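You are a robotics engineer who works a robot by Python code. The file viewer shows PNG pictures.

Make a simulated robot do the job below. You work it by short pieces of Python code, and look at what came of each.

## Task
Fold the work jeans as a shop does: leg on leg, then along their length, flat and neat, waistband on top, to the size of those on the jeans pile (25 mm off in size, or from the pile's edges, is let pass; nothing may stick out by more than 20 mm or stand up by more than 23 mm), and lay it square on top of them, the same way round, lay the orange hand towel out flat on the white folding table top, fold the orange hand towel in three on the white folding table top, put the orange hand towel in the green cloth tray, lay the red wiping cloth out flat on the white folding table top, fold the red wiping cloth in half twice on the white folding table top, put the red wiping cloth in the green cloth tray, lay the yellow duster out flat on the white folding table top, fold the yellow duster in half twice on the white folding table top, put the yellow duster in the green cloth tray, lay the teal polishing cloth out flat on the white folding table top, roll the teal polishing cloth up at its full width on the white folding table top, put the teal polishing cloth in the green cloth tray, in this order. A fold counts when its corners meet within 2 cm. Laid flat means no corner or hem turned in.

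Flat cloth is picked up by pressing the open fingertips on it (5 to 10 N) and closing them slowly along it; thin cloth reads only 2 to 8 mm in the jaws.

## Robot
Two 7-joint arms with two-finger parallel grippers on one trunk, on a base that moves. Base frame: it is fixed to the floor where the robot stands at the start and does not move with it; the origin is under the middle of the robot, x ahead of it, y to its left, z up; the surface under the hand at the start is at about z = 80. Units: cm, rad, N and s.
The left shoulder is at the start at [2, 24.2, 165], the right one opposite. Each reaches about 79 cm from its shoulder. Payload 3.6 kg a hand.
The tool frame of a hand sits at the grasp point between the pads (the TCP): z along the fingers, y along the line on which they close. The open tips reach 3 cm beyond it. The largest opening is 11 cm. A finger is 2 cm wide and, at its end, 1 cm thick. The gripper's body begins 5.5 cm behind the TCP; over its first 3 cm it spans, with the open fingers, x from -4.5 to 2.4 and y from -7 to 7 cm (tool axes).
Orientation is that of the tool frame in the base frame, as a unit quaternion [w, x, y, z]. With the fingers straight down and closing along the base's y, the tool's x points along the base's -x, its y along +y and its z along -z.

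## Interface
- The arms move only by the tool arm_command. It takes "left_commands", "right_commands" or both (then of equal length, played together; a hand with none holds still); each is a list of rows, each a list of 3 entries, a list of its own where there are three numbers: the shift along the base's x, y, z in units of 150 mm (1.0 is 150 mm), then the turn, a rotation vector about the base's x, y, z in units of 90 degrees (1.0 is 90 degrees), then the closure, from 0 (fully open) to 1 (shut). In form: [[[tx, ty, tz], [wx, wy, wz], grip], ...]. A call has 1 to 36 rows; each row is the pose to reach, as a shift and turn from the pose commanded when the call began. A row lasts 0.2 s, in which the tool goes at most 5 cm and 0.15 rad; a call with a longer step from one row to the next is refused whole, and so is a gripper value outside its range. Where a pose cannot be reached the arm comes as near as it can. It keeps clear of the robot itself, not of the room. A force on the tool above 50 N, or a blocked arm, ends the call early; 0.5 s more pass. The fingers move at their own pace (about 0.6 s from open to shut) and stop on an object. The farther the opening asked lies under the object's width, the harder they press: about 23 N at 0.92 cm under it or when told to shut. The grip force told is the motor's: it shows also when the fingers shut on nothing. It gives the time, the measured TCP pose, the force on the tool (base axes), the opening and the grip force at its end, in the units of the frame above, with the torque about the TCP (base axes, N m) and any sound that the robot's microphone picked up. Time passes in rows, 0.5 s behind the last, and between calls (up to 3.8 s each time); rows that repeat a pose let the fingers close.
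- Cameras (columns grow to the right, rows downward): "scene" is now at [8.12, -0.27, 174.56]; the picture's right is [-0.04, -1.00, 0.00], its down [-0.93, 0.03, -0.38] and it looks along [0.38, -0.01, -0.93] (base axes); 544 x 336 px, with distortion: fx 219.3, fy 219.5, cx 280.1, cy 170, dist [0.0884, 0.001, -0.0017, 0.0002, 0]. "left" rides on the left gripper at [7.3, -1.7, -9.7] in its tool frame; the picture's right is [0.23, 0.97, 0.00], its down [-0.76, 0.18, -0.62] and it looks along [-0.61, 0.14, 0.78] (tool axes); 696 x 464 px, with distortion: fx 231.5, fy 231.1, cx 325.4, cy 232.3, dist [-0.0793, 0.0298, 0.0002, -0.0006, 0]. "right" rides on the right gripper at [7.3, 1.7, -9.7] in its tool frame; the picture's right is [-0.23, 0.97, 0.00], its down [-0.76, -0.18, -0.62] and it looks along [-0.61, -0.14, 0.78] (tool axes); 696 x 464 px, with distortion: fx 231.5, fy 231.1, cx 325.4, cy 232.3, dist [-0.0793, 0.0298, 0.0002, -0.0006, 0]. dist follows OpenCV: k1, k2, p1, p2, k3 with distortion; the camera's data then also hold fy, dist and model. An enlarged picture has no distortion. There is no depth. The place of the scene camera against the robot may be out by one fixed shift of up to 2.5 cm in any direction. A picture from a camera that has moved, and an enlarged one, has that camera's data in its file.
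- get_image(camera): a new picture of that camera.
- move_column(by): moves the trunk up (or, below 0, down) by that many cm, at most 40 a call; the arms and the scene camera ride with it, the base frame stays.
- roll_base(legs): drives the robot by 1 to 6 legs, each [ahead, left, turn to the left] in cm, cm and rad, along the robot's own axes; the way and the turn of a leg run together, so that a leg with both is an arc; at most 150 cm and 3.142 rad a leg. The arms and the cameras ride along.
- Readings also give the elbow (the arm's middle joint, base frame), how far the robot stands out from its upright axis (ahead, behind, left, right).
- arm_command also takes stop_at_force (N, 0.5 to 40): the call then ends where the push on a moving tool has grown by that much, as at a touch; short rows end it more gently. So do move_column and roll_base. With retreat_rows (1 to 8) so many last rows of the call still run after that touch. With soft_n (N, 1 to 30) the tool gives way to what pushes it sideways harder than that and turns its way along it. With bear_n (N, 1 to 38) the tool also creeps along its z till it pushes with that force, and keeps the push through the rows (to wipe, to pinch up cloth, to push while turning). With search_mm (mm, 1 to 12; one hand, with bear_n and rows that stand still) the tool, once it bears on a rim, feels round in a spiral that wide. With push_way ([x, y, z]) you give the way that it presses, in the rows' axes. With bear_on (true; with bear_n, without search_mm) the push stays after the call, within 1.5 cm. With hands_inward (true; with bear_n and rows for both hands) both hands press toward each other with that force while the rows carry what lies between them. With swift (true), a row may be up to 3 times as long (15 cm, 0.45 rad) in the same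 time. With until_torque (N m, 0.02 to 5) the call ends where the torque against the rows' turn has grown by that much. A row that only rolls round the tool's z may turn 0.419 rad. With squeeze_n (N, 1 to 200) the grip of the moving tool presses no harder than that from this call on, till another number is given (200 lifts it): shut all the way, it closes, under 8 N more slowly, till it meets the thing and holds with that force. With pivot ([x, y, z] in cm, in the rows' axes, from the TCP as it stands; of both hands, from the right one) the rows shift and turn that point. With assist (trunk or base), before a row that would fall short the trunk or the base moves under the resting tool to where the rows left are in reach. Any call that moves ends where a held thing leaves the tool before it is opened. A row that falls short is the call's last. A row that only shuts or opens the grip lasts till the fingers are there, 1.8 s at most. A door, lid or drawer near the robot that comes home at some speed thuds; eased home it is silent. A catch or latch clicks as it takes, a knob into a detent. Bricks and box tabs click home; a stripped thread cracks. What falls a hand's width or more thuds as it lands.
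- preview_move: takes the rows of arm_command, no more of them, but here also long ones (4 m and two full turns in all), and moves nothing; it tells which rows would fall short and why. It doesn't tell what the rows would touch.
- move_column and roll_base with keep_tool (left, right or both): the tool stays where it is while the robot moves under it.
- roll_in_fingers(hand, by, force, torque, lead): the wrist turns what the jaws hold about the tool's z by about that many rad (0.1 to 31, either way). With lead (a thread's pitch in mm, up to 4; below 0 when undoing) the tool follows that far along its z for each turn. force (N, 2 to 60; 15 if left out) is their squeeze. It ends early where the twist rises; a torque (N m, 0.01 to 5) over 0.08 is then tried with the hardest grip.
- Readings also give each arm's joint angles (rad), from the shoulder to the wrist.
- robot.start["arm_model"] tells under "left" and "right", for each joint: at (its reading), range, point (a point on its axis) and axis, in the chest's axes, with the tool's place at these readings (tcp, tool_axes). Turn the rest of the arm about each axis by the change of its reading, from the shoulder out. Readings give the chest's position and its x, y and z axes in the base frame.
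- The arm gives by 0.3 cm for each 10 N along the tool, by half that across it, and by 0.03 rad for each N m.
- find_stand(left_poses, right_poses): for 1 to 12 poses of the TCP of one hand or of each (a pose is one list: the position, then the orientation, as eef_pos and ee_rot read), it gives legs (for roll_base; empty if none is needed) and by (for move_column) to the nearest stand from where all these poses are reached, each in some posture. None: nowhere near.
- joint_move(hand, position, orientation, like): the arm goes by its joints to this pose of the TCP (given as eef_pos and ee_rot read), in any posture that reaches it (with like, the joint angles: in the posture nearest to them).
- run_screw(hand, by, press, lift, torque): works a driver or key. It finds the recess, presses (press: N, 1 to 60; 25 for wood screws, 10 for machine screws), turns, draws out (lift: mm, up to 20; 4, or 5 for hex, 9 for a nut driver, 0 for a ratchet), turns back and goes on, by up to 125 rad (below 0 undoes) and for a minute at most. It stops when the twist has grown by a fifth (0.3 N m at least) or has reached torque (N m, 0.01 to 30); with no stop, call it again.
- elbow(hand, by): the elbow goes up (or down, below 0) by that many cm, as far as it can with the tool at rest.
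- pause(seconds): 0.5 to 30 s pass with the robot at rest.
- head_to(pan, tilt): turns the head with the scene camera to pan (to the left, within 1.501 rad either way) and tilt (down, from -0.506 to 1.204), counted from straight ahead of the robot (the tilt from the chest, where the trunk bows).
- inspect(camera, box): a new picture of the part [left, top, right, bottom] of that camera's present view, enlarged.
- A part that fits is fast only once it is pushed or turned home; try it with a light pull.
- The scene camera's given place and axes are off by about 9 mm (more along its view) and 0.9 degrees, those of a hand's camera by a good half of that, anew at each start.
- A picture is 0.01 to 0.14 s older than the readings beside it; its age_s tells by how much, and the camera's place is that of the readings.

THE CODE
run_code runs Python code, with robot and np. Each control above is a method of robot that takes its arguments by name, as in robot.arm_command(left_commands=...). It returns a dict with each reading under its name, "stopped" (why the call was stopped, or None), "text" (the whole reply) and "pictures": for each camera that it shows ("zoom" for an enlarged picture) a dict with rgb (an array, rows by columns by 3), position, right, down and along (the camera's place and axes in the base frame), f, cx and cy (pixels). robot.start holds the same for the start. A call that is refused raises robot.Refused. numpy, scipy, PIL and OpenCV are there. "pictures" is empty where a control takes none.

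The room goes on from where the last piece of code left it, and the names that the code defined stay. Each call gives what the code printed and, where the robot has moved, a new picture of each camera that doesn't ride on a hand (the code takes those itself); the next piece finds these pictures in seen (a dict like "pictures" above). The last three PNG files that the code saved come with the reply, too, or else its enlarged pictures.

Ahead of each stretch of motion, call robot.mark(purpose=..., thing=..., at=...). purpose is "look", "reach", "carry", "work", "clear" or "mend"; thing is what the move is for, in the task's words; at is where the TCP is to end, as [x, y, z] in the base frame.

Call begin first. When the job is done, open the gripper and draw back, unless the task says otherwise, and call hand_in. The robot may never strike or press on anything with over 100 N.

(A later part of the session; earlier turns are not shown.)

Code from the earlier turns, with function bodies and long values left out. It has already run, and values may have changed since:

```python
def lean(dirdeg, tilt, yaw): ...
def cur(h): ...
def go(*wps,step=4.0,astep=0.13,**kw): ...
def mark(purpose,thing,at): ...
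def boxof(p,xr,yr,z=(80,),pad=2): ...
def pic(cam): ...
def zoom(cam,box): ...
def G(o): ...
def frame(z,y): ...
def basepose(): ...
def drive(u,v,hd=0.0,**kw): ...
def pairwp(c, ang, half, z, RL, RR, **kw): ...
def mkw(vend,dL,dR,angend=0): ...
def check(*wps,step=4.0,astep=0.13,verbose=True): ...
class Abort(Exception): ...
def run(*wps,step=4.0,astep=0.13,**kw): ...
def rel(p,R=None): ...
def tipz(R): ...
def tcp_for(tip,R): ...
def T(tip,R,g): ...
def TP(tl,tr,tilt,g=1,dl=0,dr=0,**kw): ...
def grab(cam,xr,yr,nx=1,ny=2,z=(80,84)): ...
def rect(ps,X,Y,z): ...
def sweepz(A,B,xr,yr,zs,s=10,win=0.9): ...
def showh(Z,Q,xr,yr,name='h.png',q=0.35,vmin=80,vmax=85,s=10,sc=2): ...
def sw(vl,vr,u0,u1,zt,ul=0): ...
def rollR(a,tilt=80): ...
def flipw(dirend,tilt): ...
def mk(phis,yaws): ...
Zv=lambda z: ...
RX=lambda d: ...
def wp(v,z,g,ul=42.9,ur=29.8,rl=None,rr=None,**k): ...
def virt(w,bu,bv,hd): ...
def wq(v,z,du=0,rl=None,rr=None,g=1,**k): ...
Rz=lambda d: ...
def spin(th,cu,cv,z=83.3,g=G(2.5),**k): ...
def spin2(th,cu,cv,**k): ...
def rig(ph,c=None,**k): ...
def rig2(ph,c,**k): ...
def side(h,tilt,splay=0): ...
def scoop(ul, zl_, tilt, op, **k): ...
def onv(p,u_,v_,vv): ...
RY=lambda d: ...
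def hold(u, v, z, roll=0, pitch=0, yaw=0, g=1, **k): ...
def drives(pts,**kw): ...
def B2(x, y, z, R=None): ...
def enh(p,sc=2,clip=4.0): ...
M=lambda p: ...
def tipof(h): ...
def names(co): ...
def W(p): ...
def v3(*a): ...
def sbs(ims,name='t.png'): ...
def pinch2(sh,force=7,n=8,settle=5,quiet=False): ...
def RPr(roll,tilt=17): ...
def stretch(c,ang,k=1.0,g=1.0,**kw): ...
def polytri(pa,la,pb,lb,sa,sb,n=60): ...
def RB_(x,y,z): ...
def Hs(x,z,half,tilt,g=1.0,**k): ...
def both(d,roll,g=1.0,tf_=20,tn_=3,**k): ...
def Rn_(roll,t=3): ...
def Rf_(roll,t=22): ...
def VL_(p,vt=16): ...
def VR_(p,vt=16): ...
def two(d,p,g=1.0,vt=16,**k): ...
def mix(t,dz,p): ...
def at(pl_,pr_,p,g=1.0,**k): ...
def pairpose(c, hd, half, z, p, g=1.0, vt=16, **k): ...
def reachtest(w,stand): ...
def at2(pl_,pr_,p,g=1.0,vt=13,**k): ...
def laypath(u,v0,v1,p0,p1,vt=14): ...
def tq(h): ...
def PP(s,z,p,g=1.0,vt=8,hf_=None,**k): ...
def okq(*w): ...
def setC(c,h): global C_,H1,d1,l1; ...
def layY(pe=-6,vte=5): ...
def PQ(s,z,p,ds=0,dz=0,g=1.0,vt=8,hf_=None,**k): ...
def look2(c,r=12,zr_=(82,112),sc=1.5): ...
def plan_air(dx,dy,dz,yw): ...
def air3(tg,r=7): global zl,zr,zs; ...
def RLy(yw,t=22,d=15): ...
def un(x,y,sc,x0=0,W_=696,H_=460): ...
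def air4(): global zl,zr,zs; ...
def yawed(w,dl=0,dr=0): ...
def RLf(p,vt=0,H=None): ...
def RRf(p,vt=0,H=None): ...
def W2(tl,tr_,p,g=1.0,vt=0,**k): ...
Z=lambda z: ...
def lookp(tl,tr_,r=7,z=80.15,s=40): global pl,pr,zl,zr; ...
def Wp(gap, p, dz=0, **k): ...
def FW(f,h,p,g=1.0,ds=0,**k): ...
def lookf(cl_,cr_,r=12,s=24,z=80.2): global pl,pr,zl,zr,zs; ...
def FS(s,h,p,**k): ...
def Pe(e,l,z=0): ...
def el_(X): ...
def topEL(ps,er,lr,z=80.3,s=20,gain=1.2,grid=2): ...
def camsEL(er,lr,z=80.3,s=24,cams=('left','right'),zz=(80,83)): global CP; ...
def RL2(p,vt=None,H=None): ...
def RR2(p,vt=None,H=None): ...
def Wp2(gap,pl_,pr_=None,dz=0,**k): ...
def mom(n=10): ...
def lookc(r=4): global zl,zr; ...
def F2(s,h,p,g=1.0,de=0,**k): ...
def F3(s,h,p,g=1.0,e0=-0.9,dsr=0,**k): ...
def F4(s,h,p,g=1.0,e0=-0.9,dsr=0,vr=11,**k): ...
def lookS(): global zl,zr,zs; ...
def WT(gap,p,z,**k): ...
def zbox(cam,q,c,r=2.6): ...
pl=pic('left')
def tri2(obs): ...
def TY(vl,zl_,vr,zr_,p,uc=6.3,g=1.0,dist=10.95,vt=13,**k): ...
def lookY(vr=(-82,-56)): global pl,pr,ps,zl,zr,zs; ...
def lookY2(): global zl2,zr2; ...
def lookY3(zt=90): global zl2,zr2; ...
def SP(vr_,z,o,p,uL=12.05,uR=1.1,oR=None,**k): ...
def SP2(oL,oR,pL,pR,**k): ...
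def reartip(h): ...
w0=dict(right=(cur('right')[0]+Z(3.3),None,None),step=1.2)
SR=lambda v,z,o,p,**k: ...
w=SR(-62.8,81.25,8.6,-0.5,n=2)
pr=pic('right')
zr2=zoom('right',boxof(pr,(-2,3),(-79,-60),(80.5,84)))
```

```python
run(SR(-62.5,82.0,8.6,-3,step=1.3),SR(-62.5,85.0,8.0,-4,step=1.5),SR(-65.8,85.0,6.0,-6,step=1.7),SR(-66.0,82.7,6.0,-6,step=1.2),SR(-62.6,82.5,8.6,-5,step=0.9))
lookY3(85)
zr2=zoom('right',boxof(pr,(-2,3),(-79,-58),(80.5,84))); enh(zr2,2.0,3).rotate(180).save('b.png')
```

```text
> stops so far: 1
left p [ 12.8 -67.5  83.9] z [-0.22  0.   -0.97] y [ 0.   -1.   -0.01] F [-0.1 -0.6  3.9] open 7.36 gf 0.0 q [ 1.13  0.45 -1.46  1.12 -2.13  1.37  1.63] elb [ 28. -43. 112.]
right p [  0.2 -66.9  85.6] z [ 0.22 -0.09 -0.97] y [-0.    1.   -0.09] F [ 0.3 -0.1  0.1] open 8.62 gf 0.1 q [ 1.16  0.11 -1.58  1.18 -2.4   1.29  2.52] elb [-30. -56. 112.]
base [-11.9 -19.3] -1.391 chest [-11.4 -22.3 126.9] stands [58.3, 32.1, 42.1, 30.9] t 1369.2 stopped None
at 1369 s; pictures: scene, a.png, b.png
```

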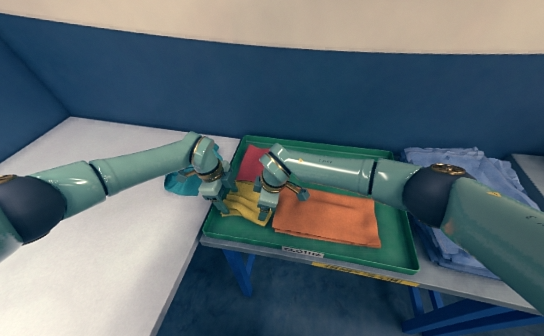

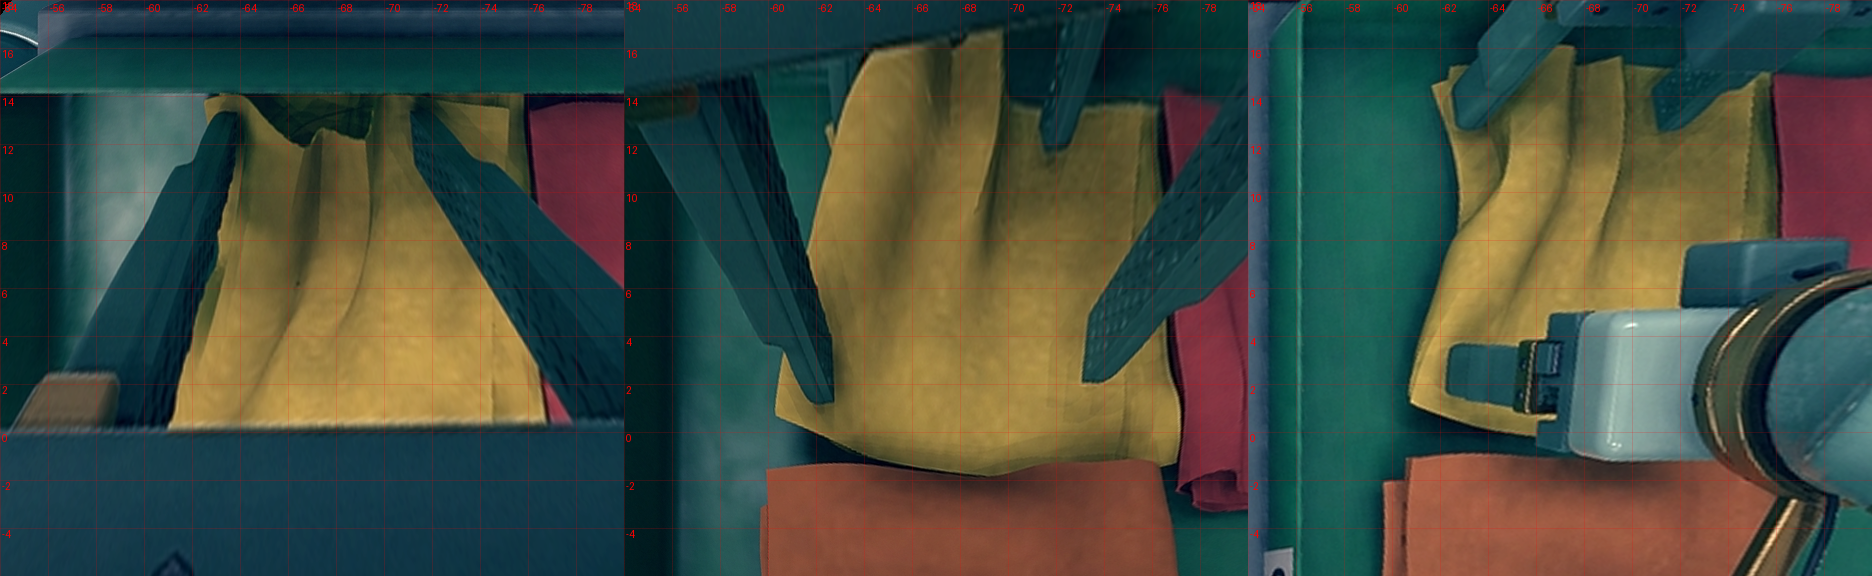

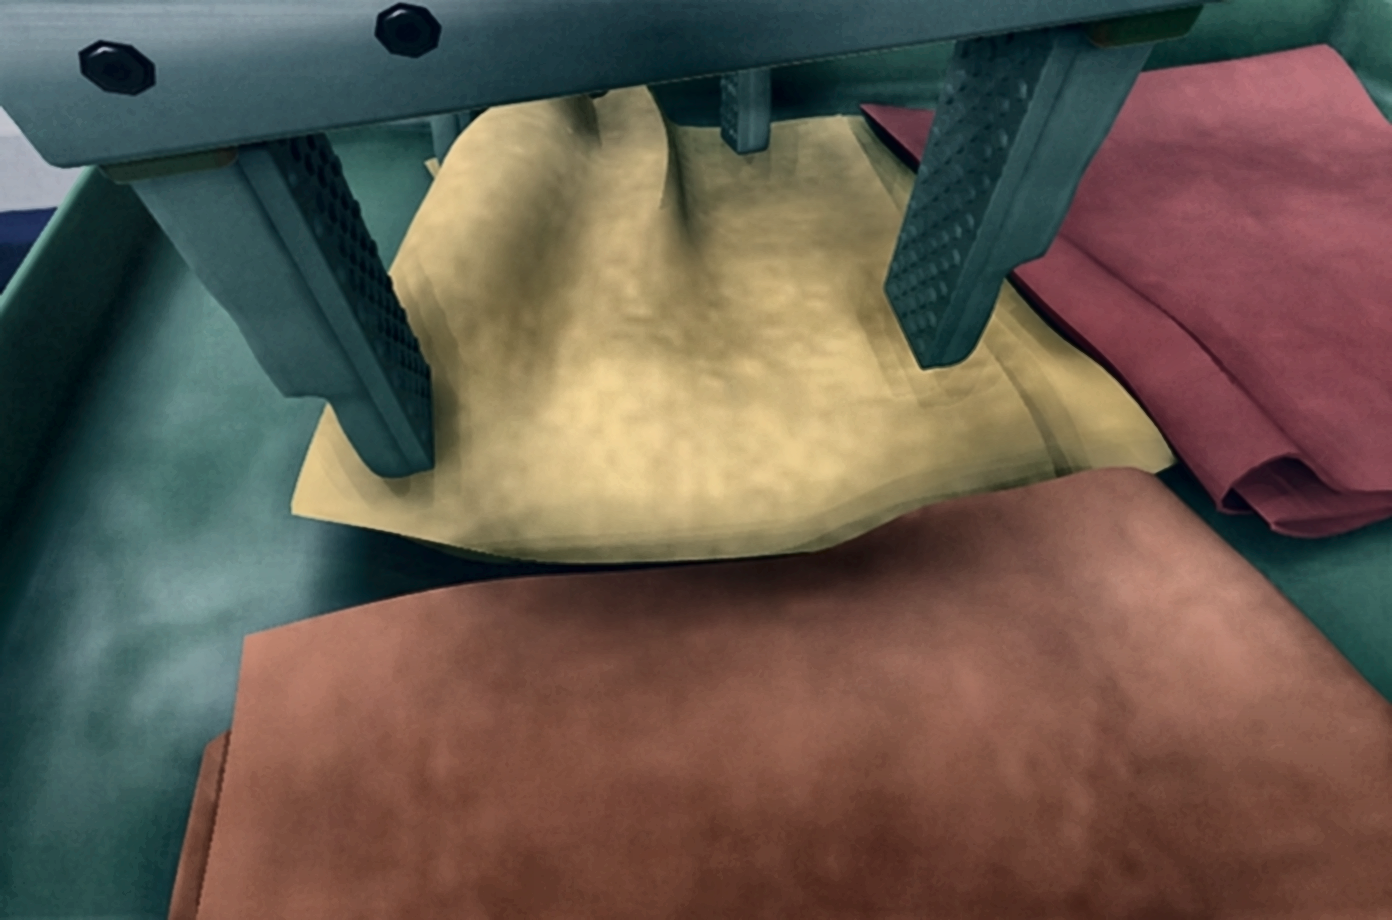

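```python
run(SR(-62.5,81.35,8.6,-5,step=0.5),SR(-64.2,81.2,7.0,-5,n=4))
w=SR(-64.2,81.0,7.0,-1,n=2)
r=go(w,dict(right=(),n=3),bear_n=4.5,bear_on=True,push_way=[0,0,-1])
print(tq('right'),reartip('right'))
pr=pic('right'); zr2=zoom('right',boxof(pr,(-2,3),(-79,-58),(80.5,84))); enh(zr2,2.0,3).rotate(180).save('b.png')
```

```text
> stops so far: 1
left p [ 12.8 -67.5  83.9] z [-0.22  0.   -0.97] y [ 0.   -1.   -0.01] F [ 0.3 -0.8  4.3] open 7.36 gf 0.0 q [ 1.13  0.45 -1.46  1.12 -2.13  1.37  1.63] elb [ 28. -43. 112.]
right p [  0.2 -68.2  84.6] z [ 0.23 -0.08 -0.97] y [-0.    1.   -0.08] F [-0.4 -0.3  0.9] open 7.02 gf 0.1 q [ 1.14  0.08 -1.56  1.09 -2.37  1.26  2.45] elb [-29. -55. 112.]
base [-11.9 -19.3] -1.391 chest [-11.4 -22.3 126.9] stands [58.3, 32.1, 42.1, 30.5] t 1370.8 stopped None
  > stops so far: 1
left p [ 12.8 -67.5  83.9] z [-0.22  0.   -0.97] y [ 0.   -1.   -0.01] F [-0.2  0.3  4.2] open 7.36 gf 0.1 q [ 1.13  0.45 -1.46  1.12 -2.13  1.37  1.63] elb [ 28. -43. 112.]
right p [  0.2 -68.1  83.9] z [ 0.22 -0.02 -0.97] y [ 0.    1.   -0.02] F [-0.4 -0.1  1.7] open 7.01 gf 0.4 q [ 1.13  0.05 -1.54  1.   -2.3   1.28  2.38] elb [-28. -55. 111.]
base [-11.9 -19.3] -1.391 chest [-11.4 -22.3 126.9] stands [58.3, 32.1, 42.1, 30.1] t 1372.2 stopped None
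[ 0.11703159 -0.00189947 -0.02      ] [  0.88728545 -64.17936762  80.94068628]
at 1372 s; pictures: scene, b.png
```

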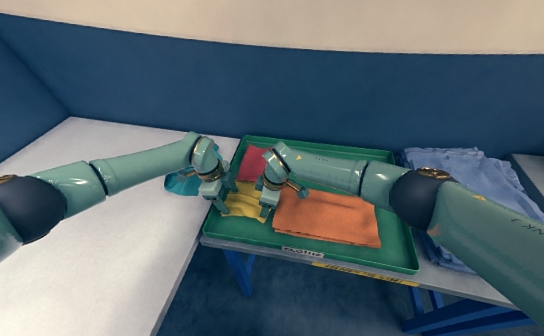

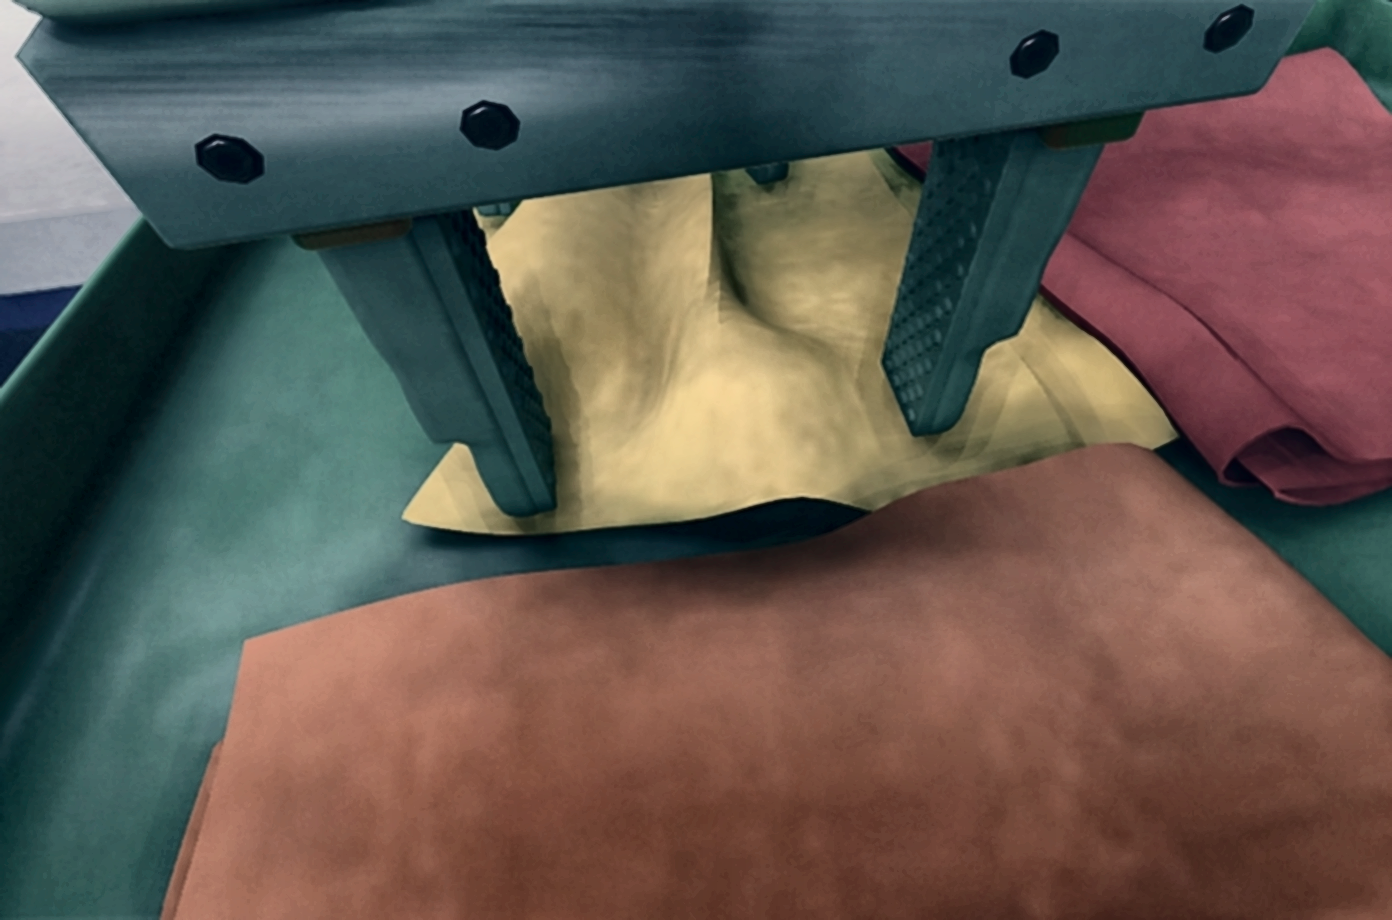

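```python
b=boxof(pr,(-2,0.5),(-73,-61),(80.5,82.5)); ims=[zoom('right',b) for _ in range(4)]
zA=dict(ims[0]); zA['rgb']=(255*(np.mean([i['rgb'] for i in ims],0)/255.)**0.55).astype(np.uint8); enh(zA,2.2,4).rotate(180).save('b.png')
ps=pic('scene'); zs=zoom('scene',boxof(ps,(-4,16),(-78,-59),(80,84))); enh(zs,2.2,3).save('c.png')
```

```text
at 1372 s; pictures: b.png, c.png
```

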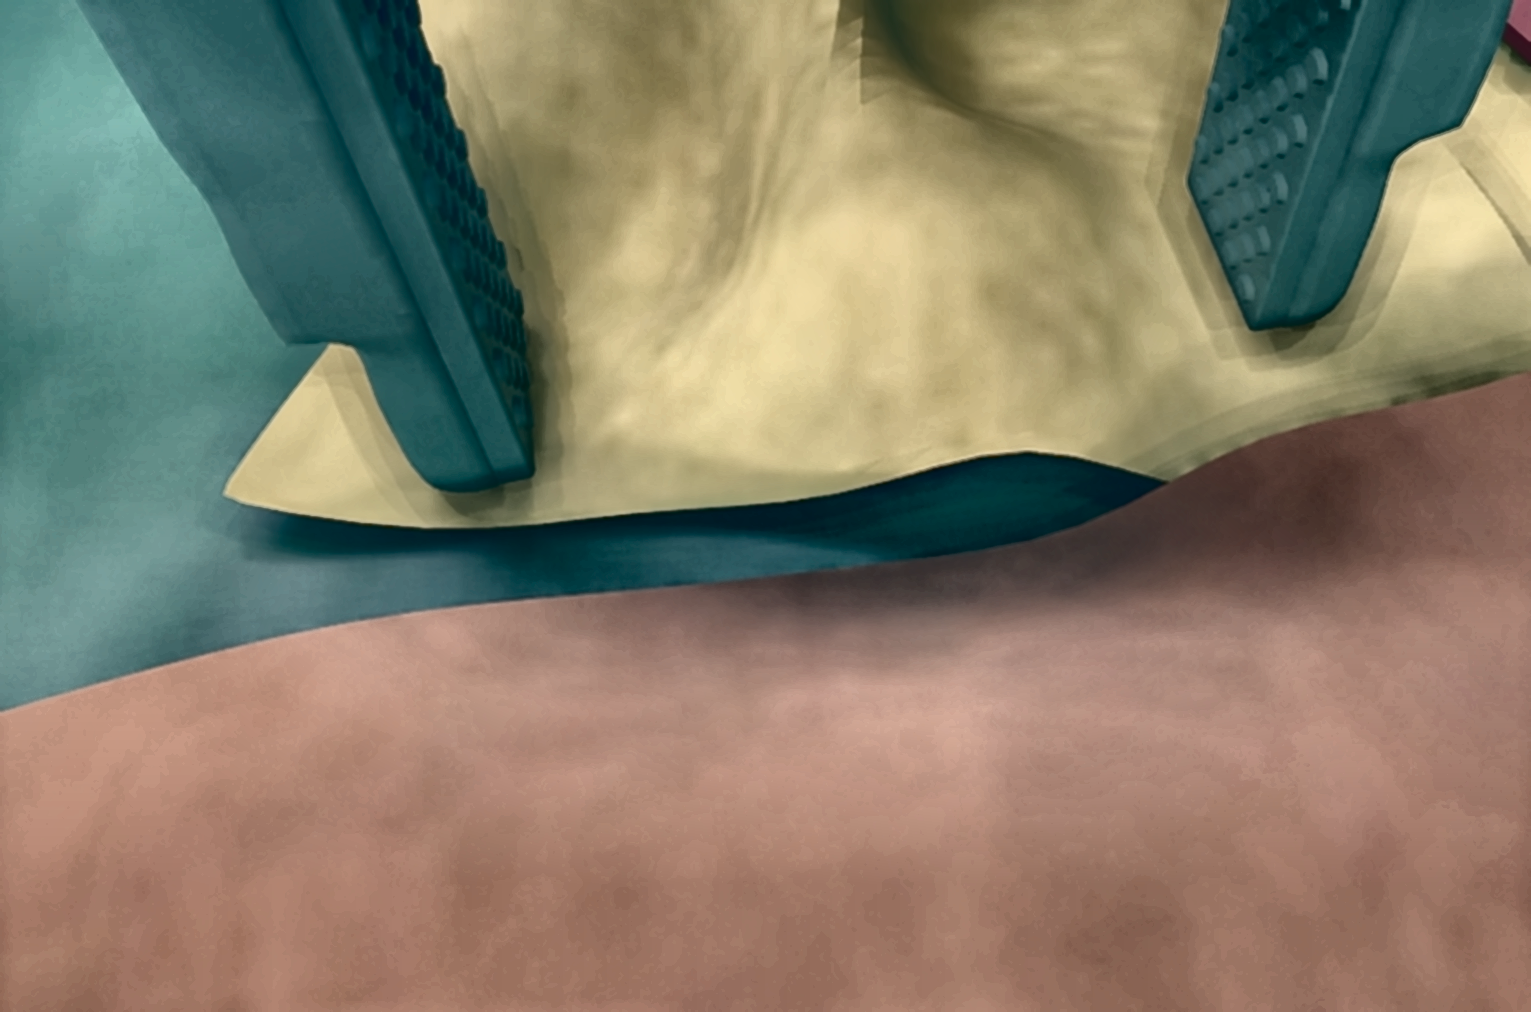

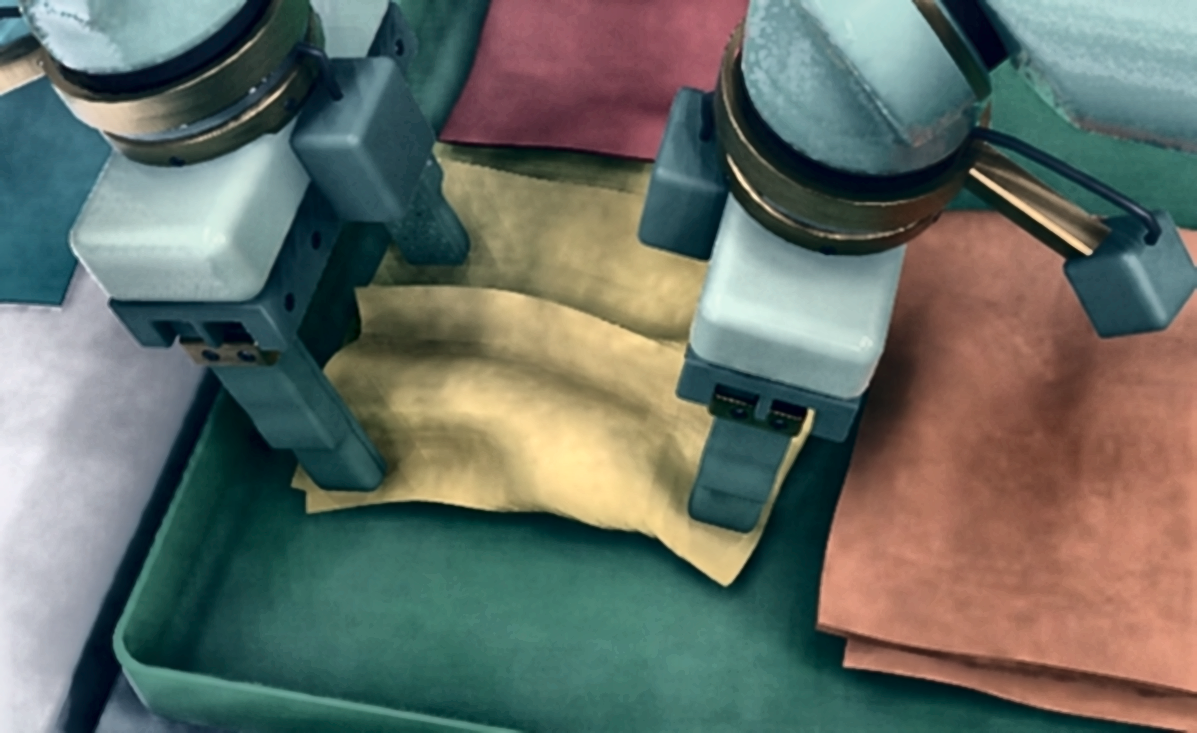

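```python
r=go(SR(-64.2,80.92,7.0,0.6,n=2),dict(right=(),n=2),SR(-62.4,80.92,8.8,0.4,n=5),dict(right=(),n=1),bear_n=4.5,bear_on=True,push_way=[0,0,-1])
print(tq('right'),reartip('right'))
lookY3(85)
zr2=zoom('right',boxof(pr,(-2,3),(-79,-58),(80.5,84))); enh(zr2,2.0,3).rotate(180).save('b.png')
```

```text
> stops so far: 1
left p [ 12.8 -67.5  83.9] z [-0.22  0.   -0.97] y [ 0.   -1.   -0.01] F [-0.4  0.1  4.4] open 7.36 gf 0.1 q [ 1.13  0.45 -1.46  1.12 -2.13  1.37  1.63] elb [ 28. -43. 112.]
right p [  0.3 -67.4  83.8] z [ 0.23  0.   -0.97] y [-0.  1.  0.] F [ 0.2 -0.5  5. ] open 8.74 gf 0.1 q [ 1.13  0.05 -1.54  1.01 -2.29  1.28  2.38] elb [-29. -55. 111.]
base [-11.9 -19.3] -1.391 chest [-11.4 -22.3 126.9] stands [58.3, 32.1, 42.1, 30.2] t 1374.5 stopped None
[-0.04230168 -0.02665647  0.03      ] [  0.93712517 -62.48115295  80.88028892]
at 1375 s; pictures: scene, a.png, b.png
```

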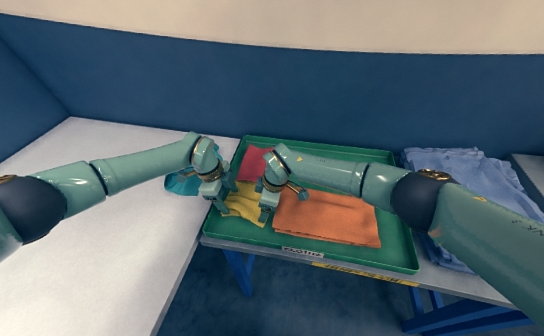

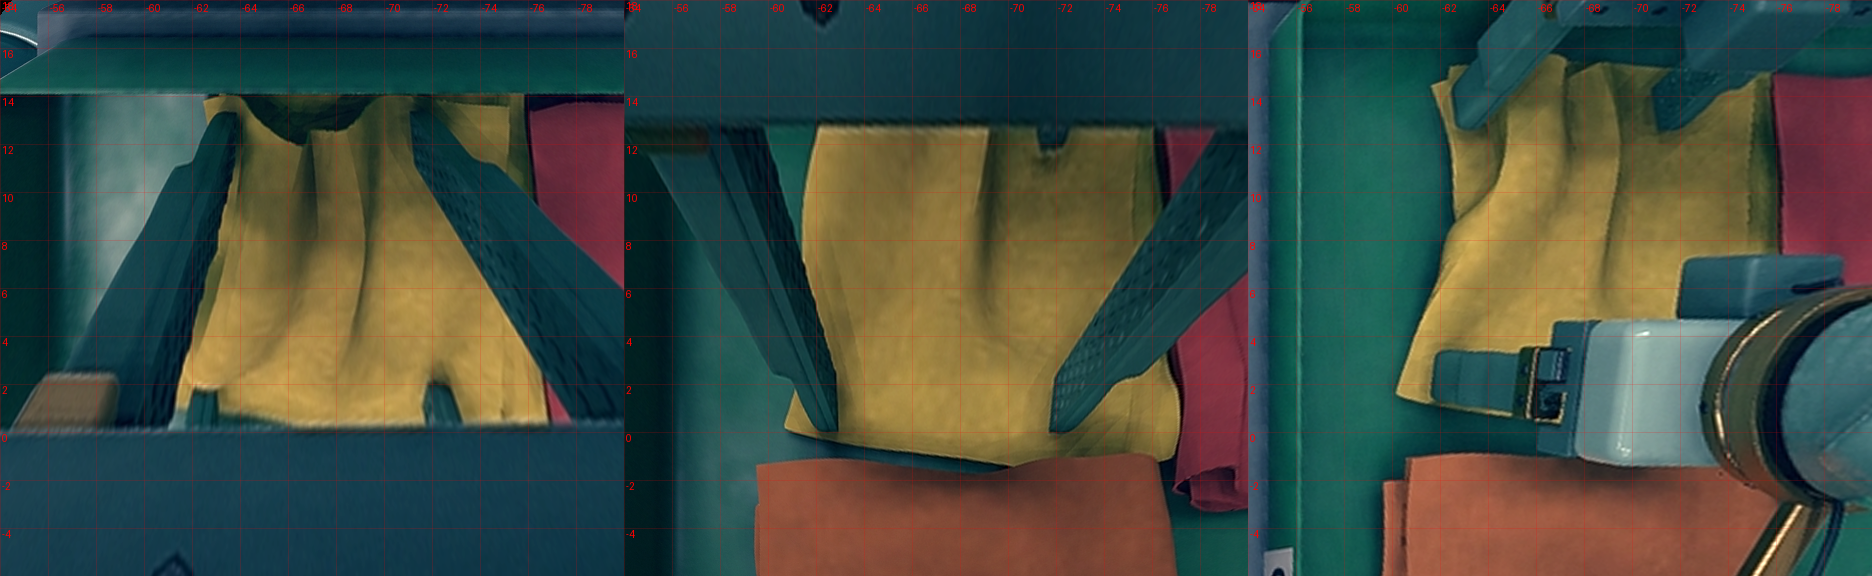

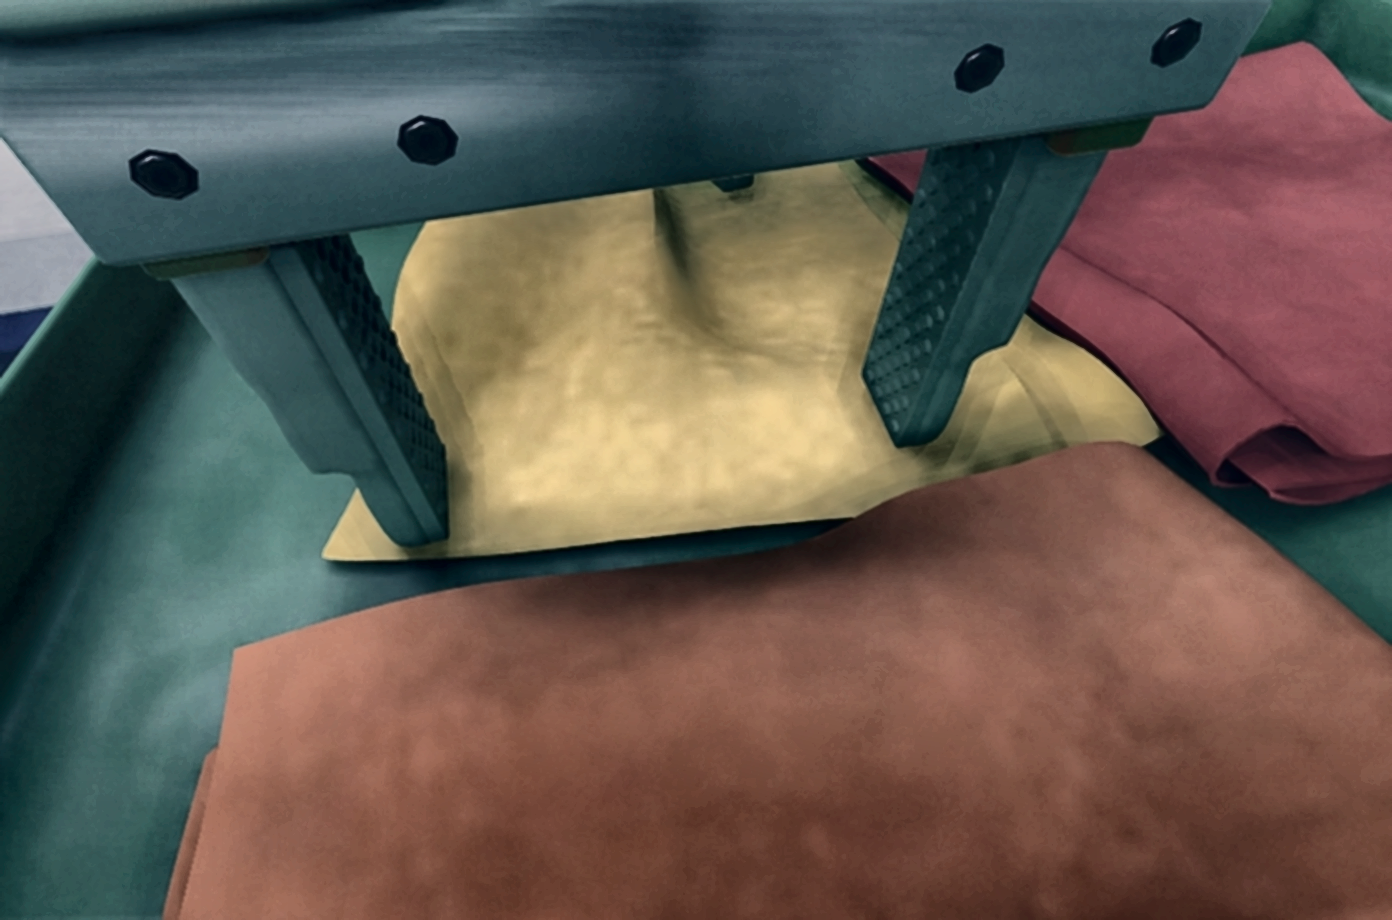

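```python
def SF(h,vf,z,o,p,u,**k):
    Rh=Rz(-90); R=Rh*RY(p)*(lean(-90,13,270) if h=='left' else lean(90,13,90)); y=R.apply([0,1,0]); y=y if y[1]<0 else -y
    return dict(**{h:T(v3(u,vf,z)-(o/2+0.5)*y,R,G(o))},**k)
mark('work','yellow duster',v3(12.3,-72,88))
run(SF('left',-71.7,85.0,7.3,0,12.05,step=1.5),SF('left',-72.8,85.0,0.6,0,11.6,n=3))
lookY3(85)
```

```text
> stops so far: 1
left p [ 12.1 -72.1  87.7] z [-0.22  0.   -0.97] y [ 0.   -1.   -0.01] F [-0.3  0.   0.1] open 0.68 gf 0.2 q [ 1.23  0.33 -1.46  0.92 -2.08  1.45  1.51] elb [ 25. -46. 115.]
right p [  0.3 -67.4  83.8] z [ 0.23  0.   -0.97] y [-0.  1.  0.] F [-0.1 -1.3  4. ] open 8.74 gf 0.0 q [ 1.13  0.05 -1.54  1.01 -2.29  1.28  2.38] elb [-29. -55. 111.]
base [-11.9 -19.3] -1.391 chest [-11.4 -22.3 126.9] stands [62.7, 32.1, 38.5, 30.2] t 1376.3 stopped None
at 1376 s; pictures: scene, a.png, b.png
```

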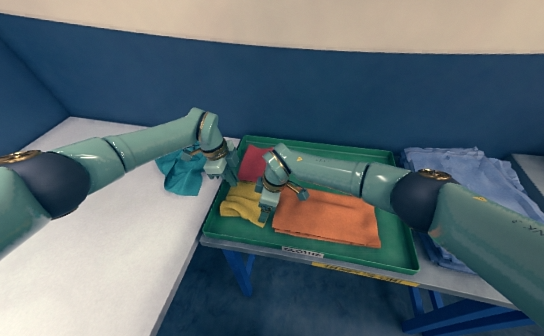

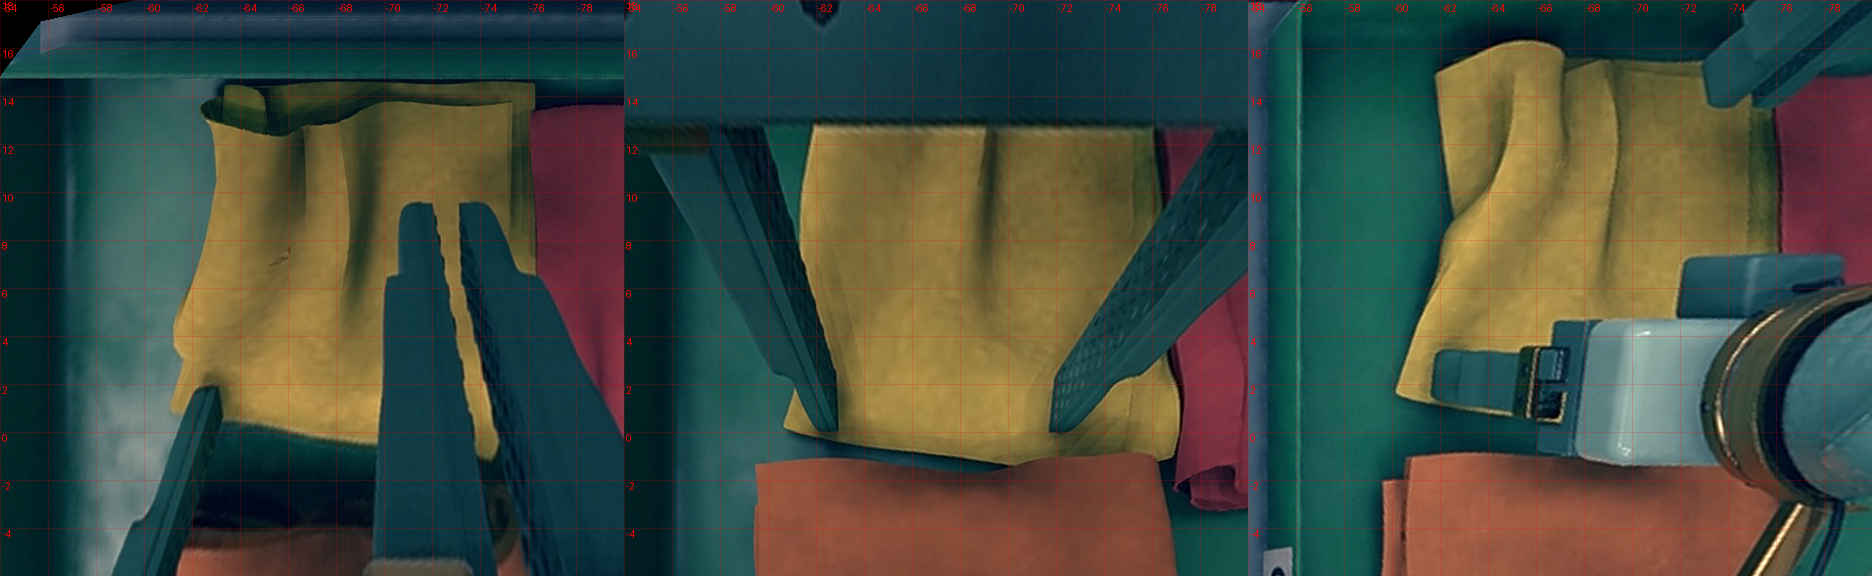

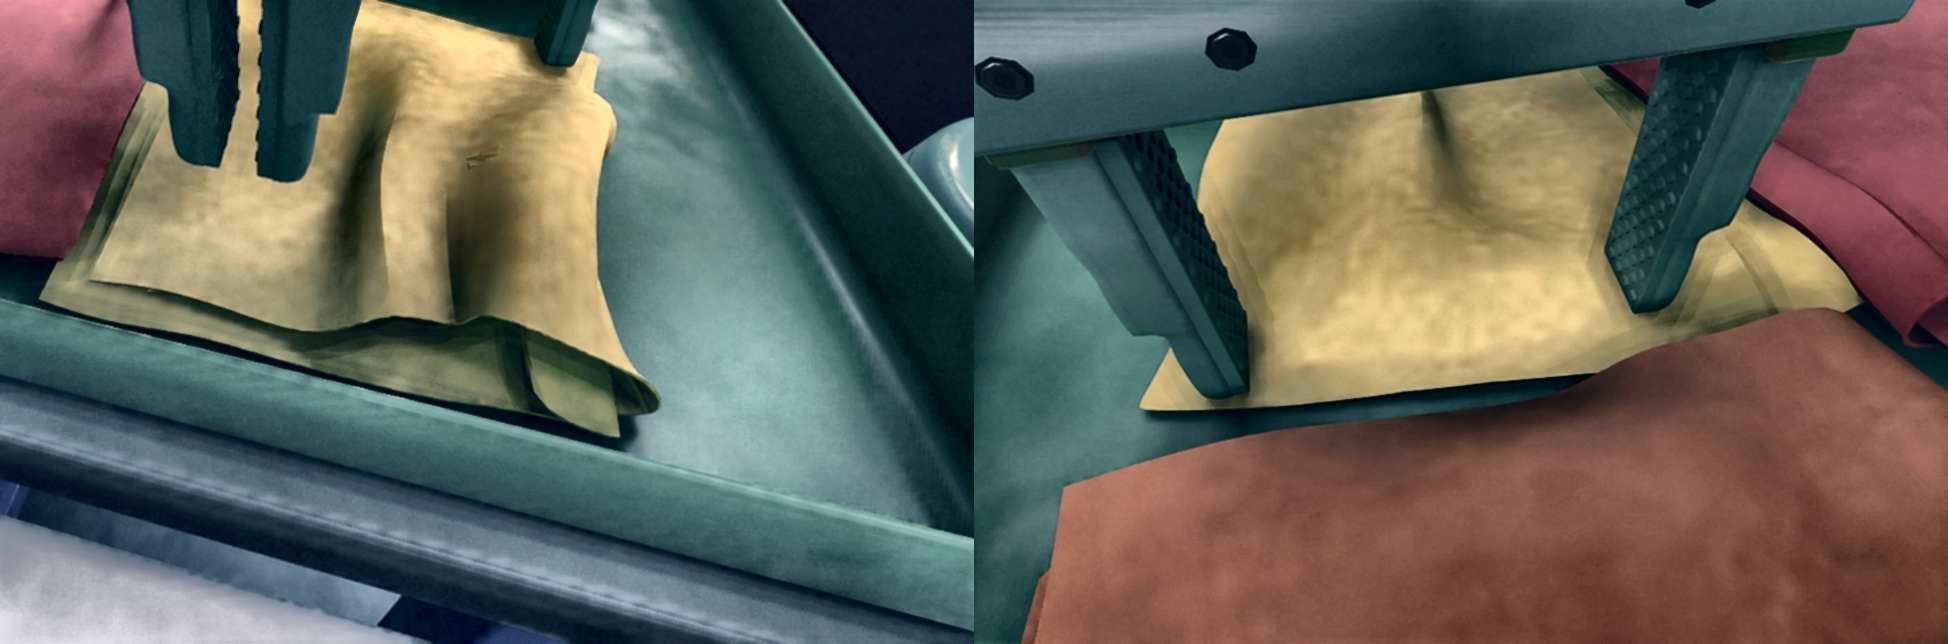

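```python
run(SF('left',-72.8,81.25,0.6,4,11.4,step=1.2))
r=go(SF('left',-72.8,81.15,0.6,4,11.4,n=3),SF('left',-72.8,81.15,5.5,4,11.4,n=6),SF('left',-72.8,81.15,10.4,4.5,11.4,n=6),dict(left=(),n=1),bear_n=3.5,bear_on=True,push_way=[0,0,-1])
lookY3(85)
```

```text
> stops so far: 1
left p [ 12.1 -72.   84.3] z [-0.22  0.06 -0.97] y [ 0.   -1.   -0.06] F [ 1.3 -0.3 -0.4] open 0.68 gf 0.1 q [ 1.2   0.2  -1.46  0.64 -2.03  1.46  1.36] elb [ 21. -47. 114.]
right p [  0.3 -67.4  83.8] z [ 0.23  0.   -0.97] y [-0.  1.  0.] F [ 0.4 -1.9  3.6] open 8.74 gf 0.0 q [ 1.13  0.05 -1.54  1.01 -2.29  1.28  2.38] elb [-29. -55. 111.]
base [-11.9 -19.3] -1.391 chest [-11.4 -22.3 126.9] stands [63.3, 32.1, 34.2, 30.2] t 1377.3 stopped None
  > stops so far: 1
left p [ 12.1 -67.5  84.2] z [-0.22  0.07 -0.97] y [-0.   -1.   -0.07] F [ 0.4 -0.8  3.6] open 10.45 gf 0.5 q [ 1.15  0.4  -1.48  1.06 -2.09  1.44  1.58] elb [ 27. -44. 113.]
right p [  0.3 -67.4  83.8] z [ 0.23  0.   -0.97] y [-0.  1.  0.] F [-0.   0.2  5. ] open 8.74 gf 0.0 q [ 1.13  0.05 -1.54  1.01 -2.29  1.28  2.38] elb [-29. -55. 111.]
base [-11.9 -19.3] -1.391 chest [-11.4 -22.3 126.9] stands [59.3, 32.1, 40.6, 30.2] t 1380.8 stopped None
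at 1381 s; pictures: scene, a.png, b.png
```

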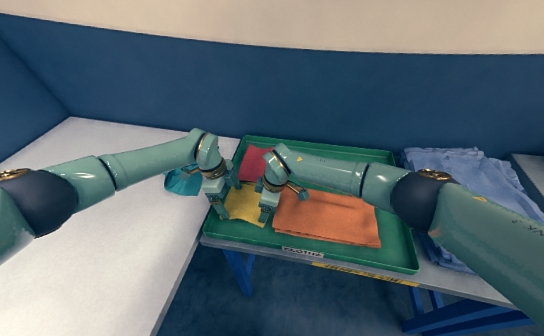

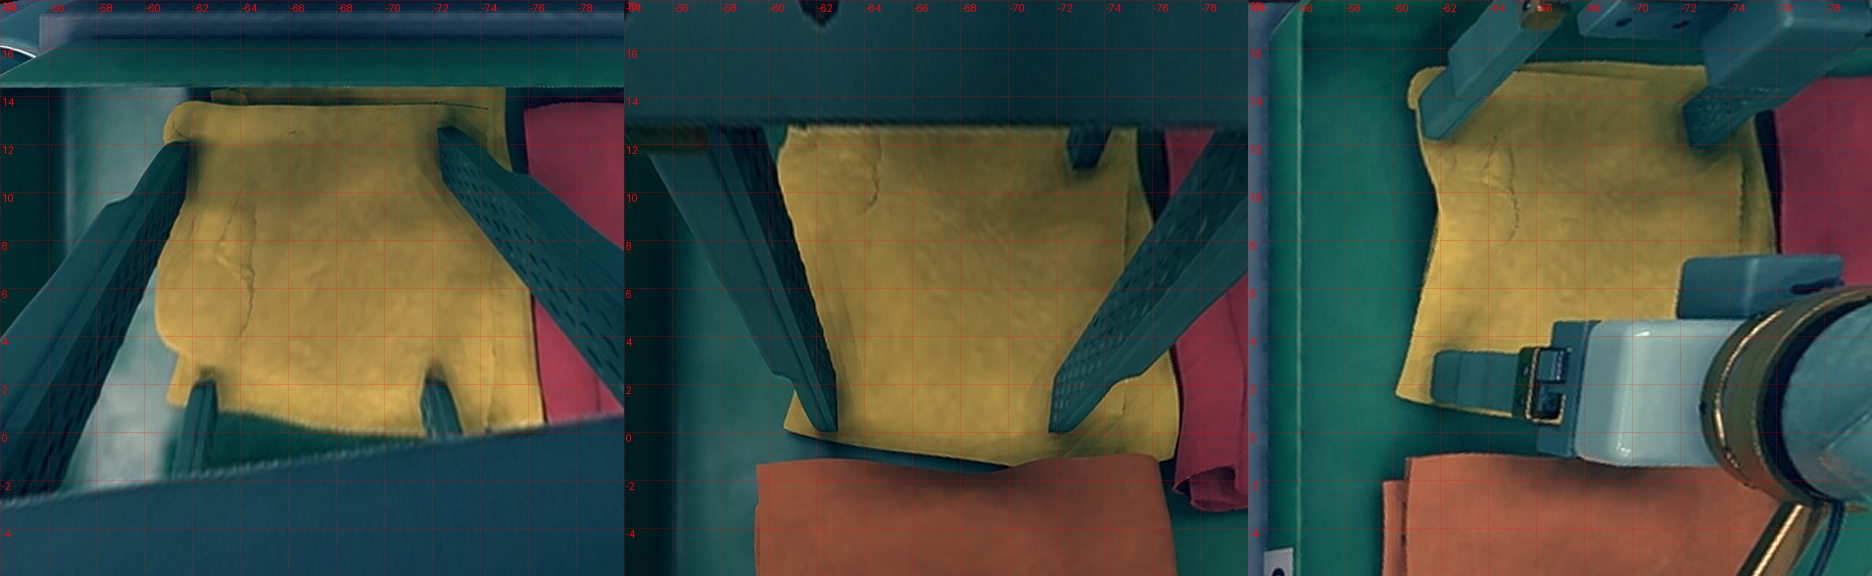

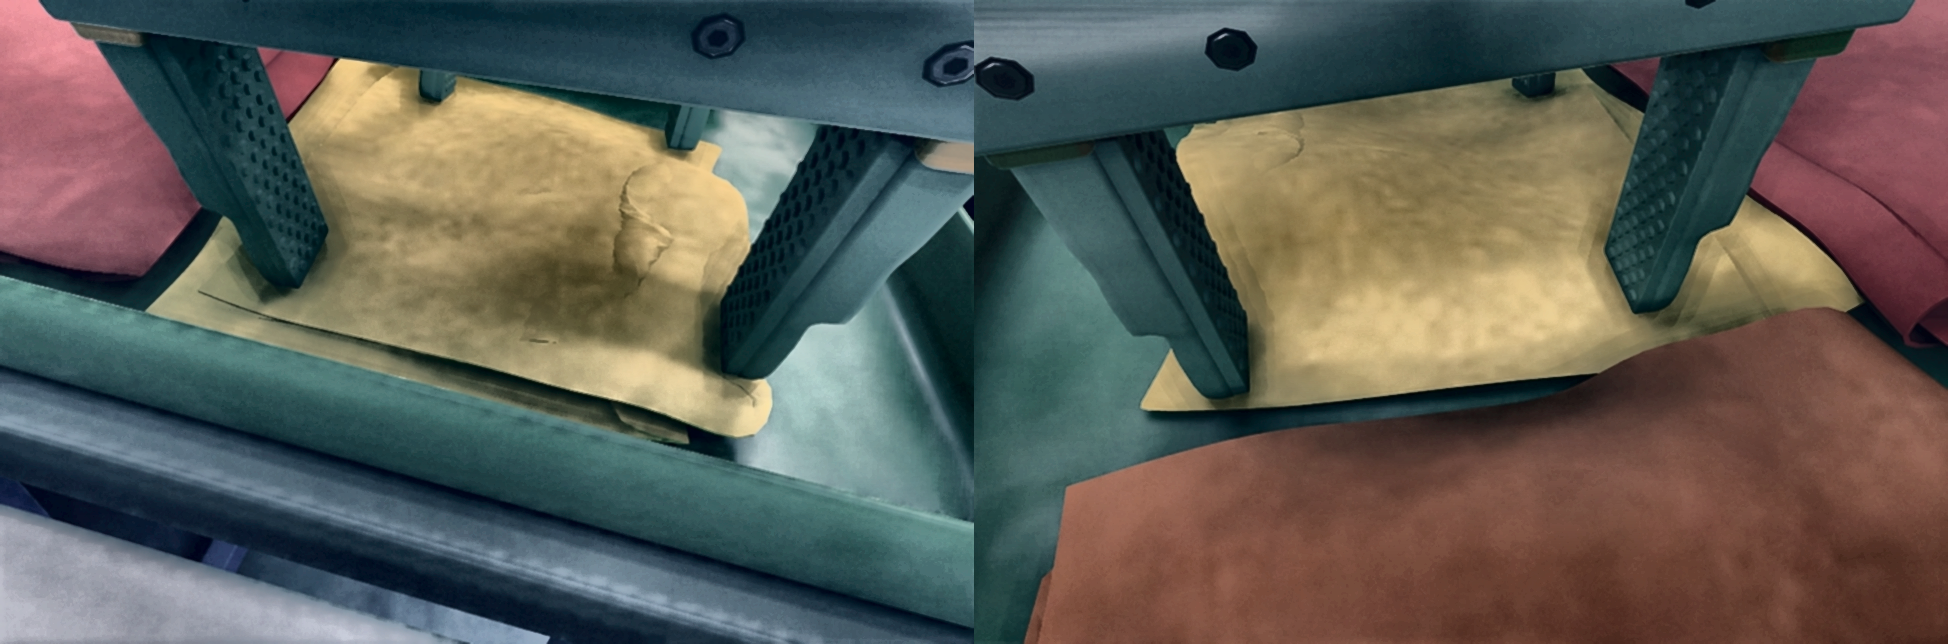

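```python
pl_,Rl_=cur('left'); pr_,Rr_=cur('right')
mark('clear','yellow duster',pl_+Z(9))
run(dict(left=(pl_+Z(3),Rl_,None),right=(pr_+Z(3),Rr_,None),step=1.0),dict(left=(pl_+v3(-0.5,-3,9),Rl_,None),right=(pr_+v3(1.0,-3,9),Rr_,None),step=3))
lookY((-80,-56))
zl2=zoom('left',boxof(pl,(10,15.5),(-78,-59),(80.5,83))); zr2=zoom('right',boxof(pr,(-3,3),(-79,-59),(80.5,83)))
sbs([enh(zl2,1.4,4).rotate(180),enh(zr2,1.4,3).rotate(180)],'b.png')
```

```text
> stops so far: 1
left p [ 11.4 -70.4  93. ] z [-0.22  0.08 -0.97] y [-0.01 -1.   -0.08] F [-0.2  0.3 -0.2] open 10.4 gf 0.2 q [ 1.32  0.4  -1.49  1.09 -2.06  1.61  1.56] elb [ 27. -46. 118.]
right p [  1.3 -70.4  92.7] z [ 0.23  0.01 -0.97] y [-0.    1.    0.01] F [-0.4  0.   0.3] open 8.76 gf 0.0 q [ 1.3   0.06 -1.51  1.06 -2.22  1.45  2.33] elb [-28. -57. 116.]
base [-11.9 -19.3] -1.391 chest [-11.4 -22.3 127. ] stands [62.1, 32.1, 40.5, 30.2] t 1382.6 stopped None
at 1383 s; pictures: scene, a.png, b.png
```

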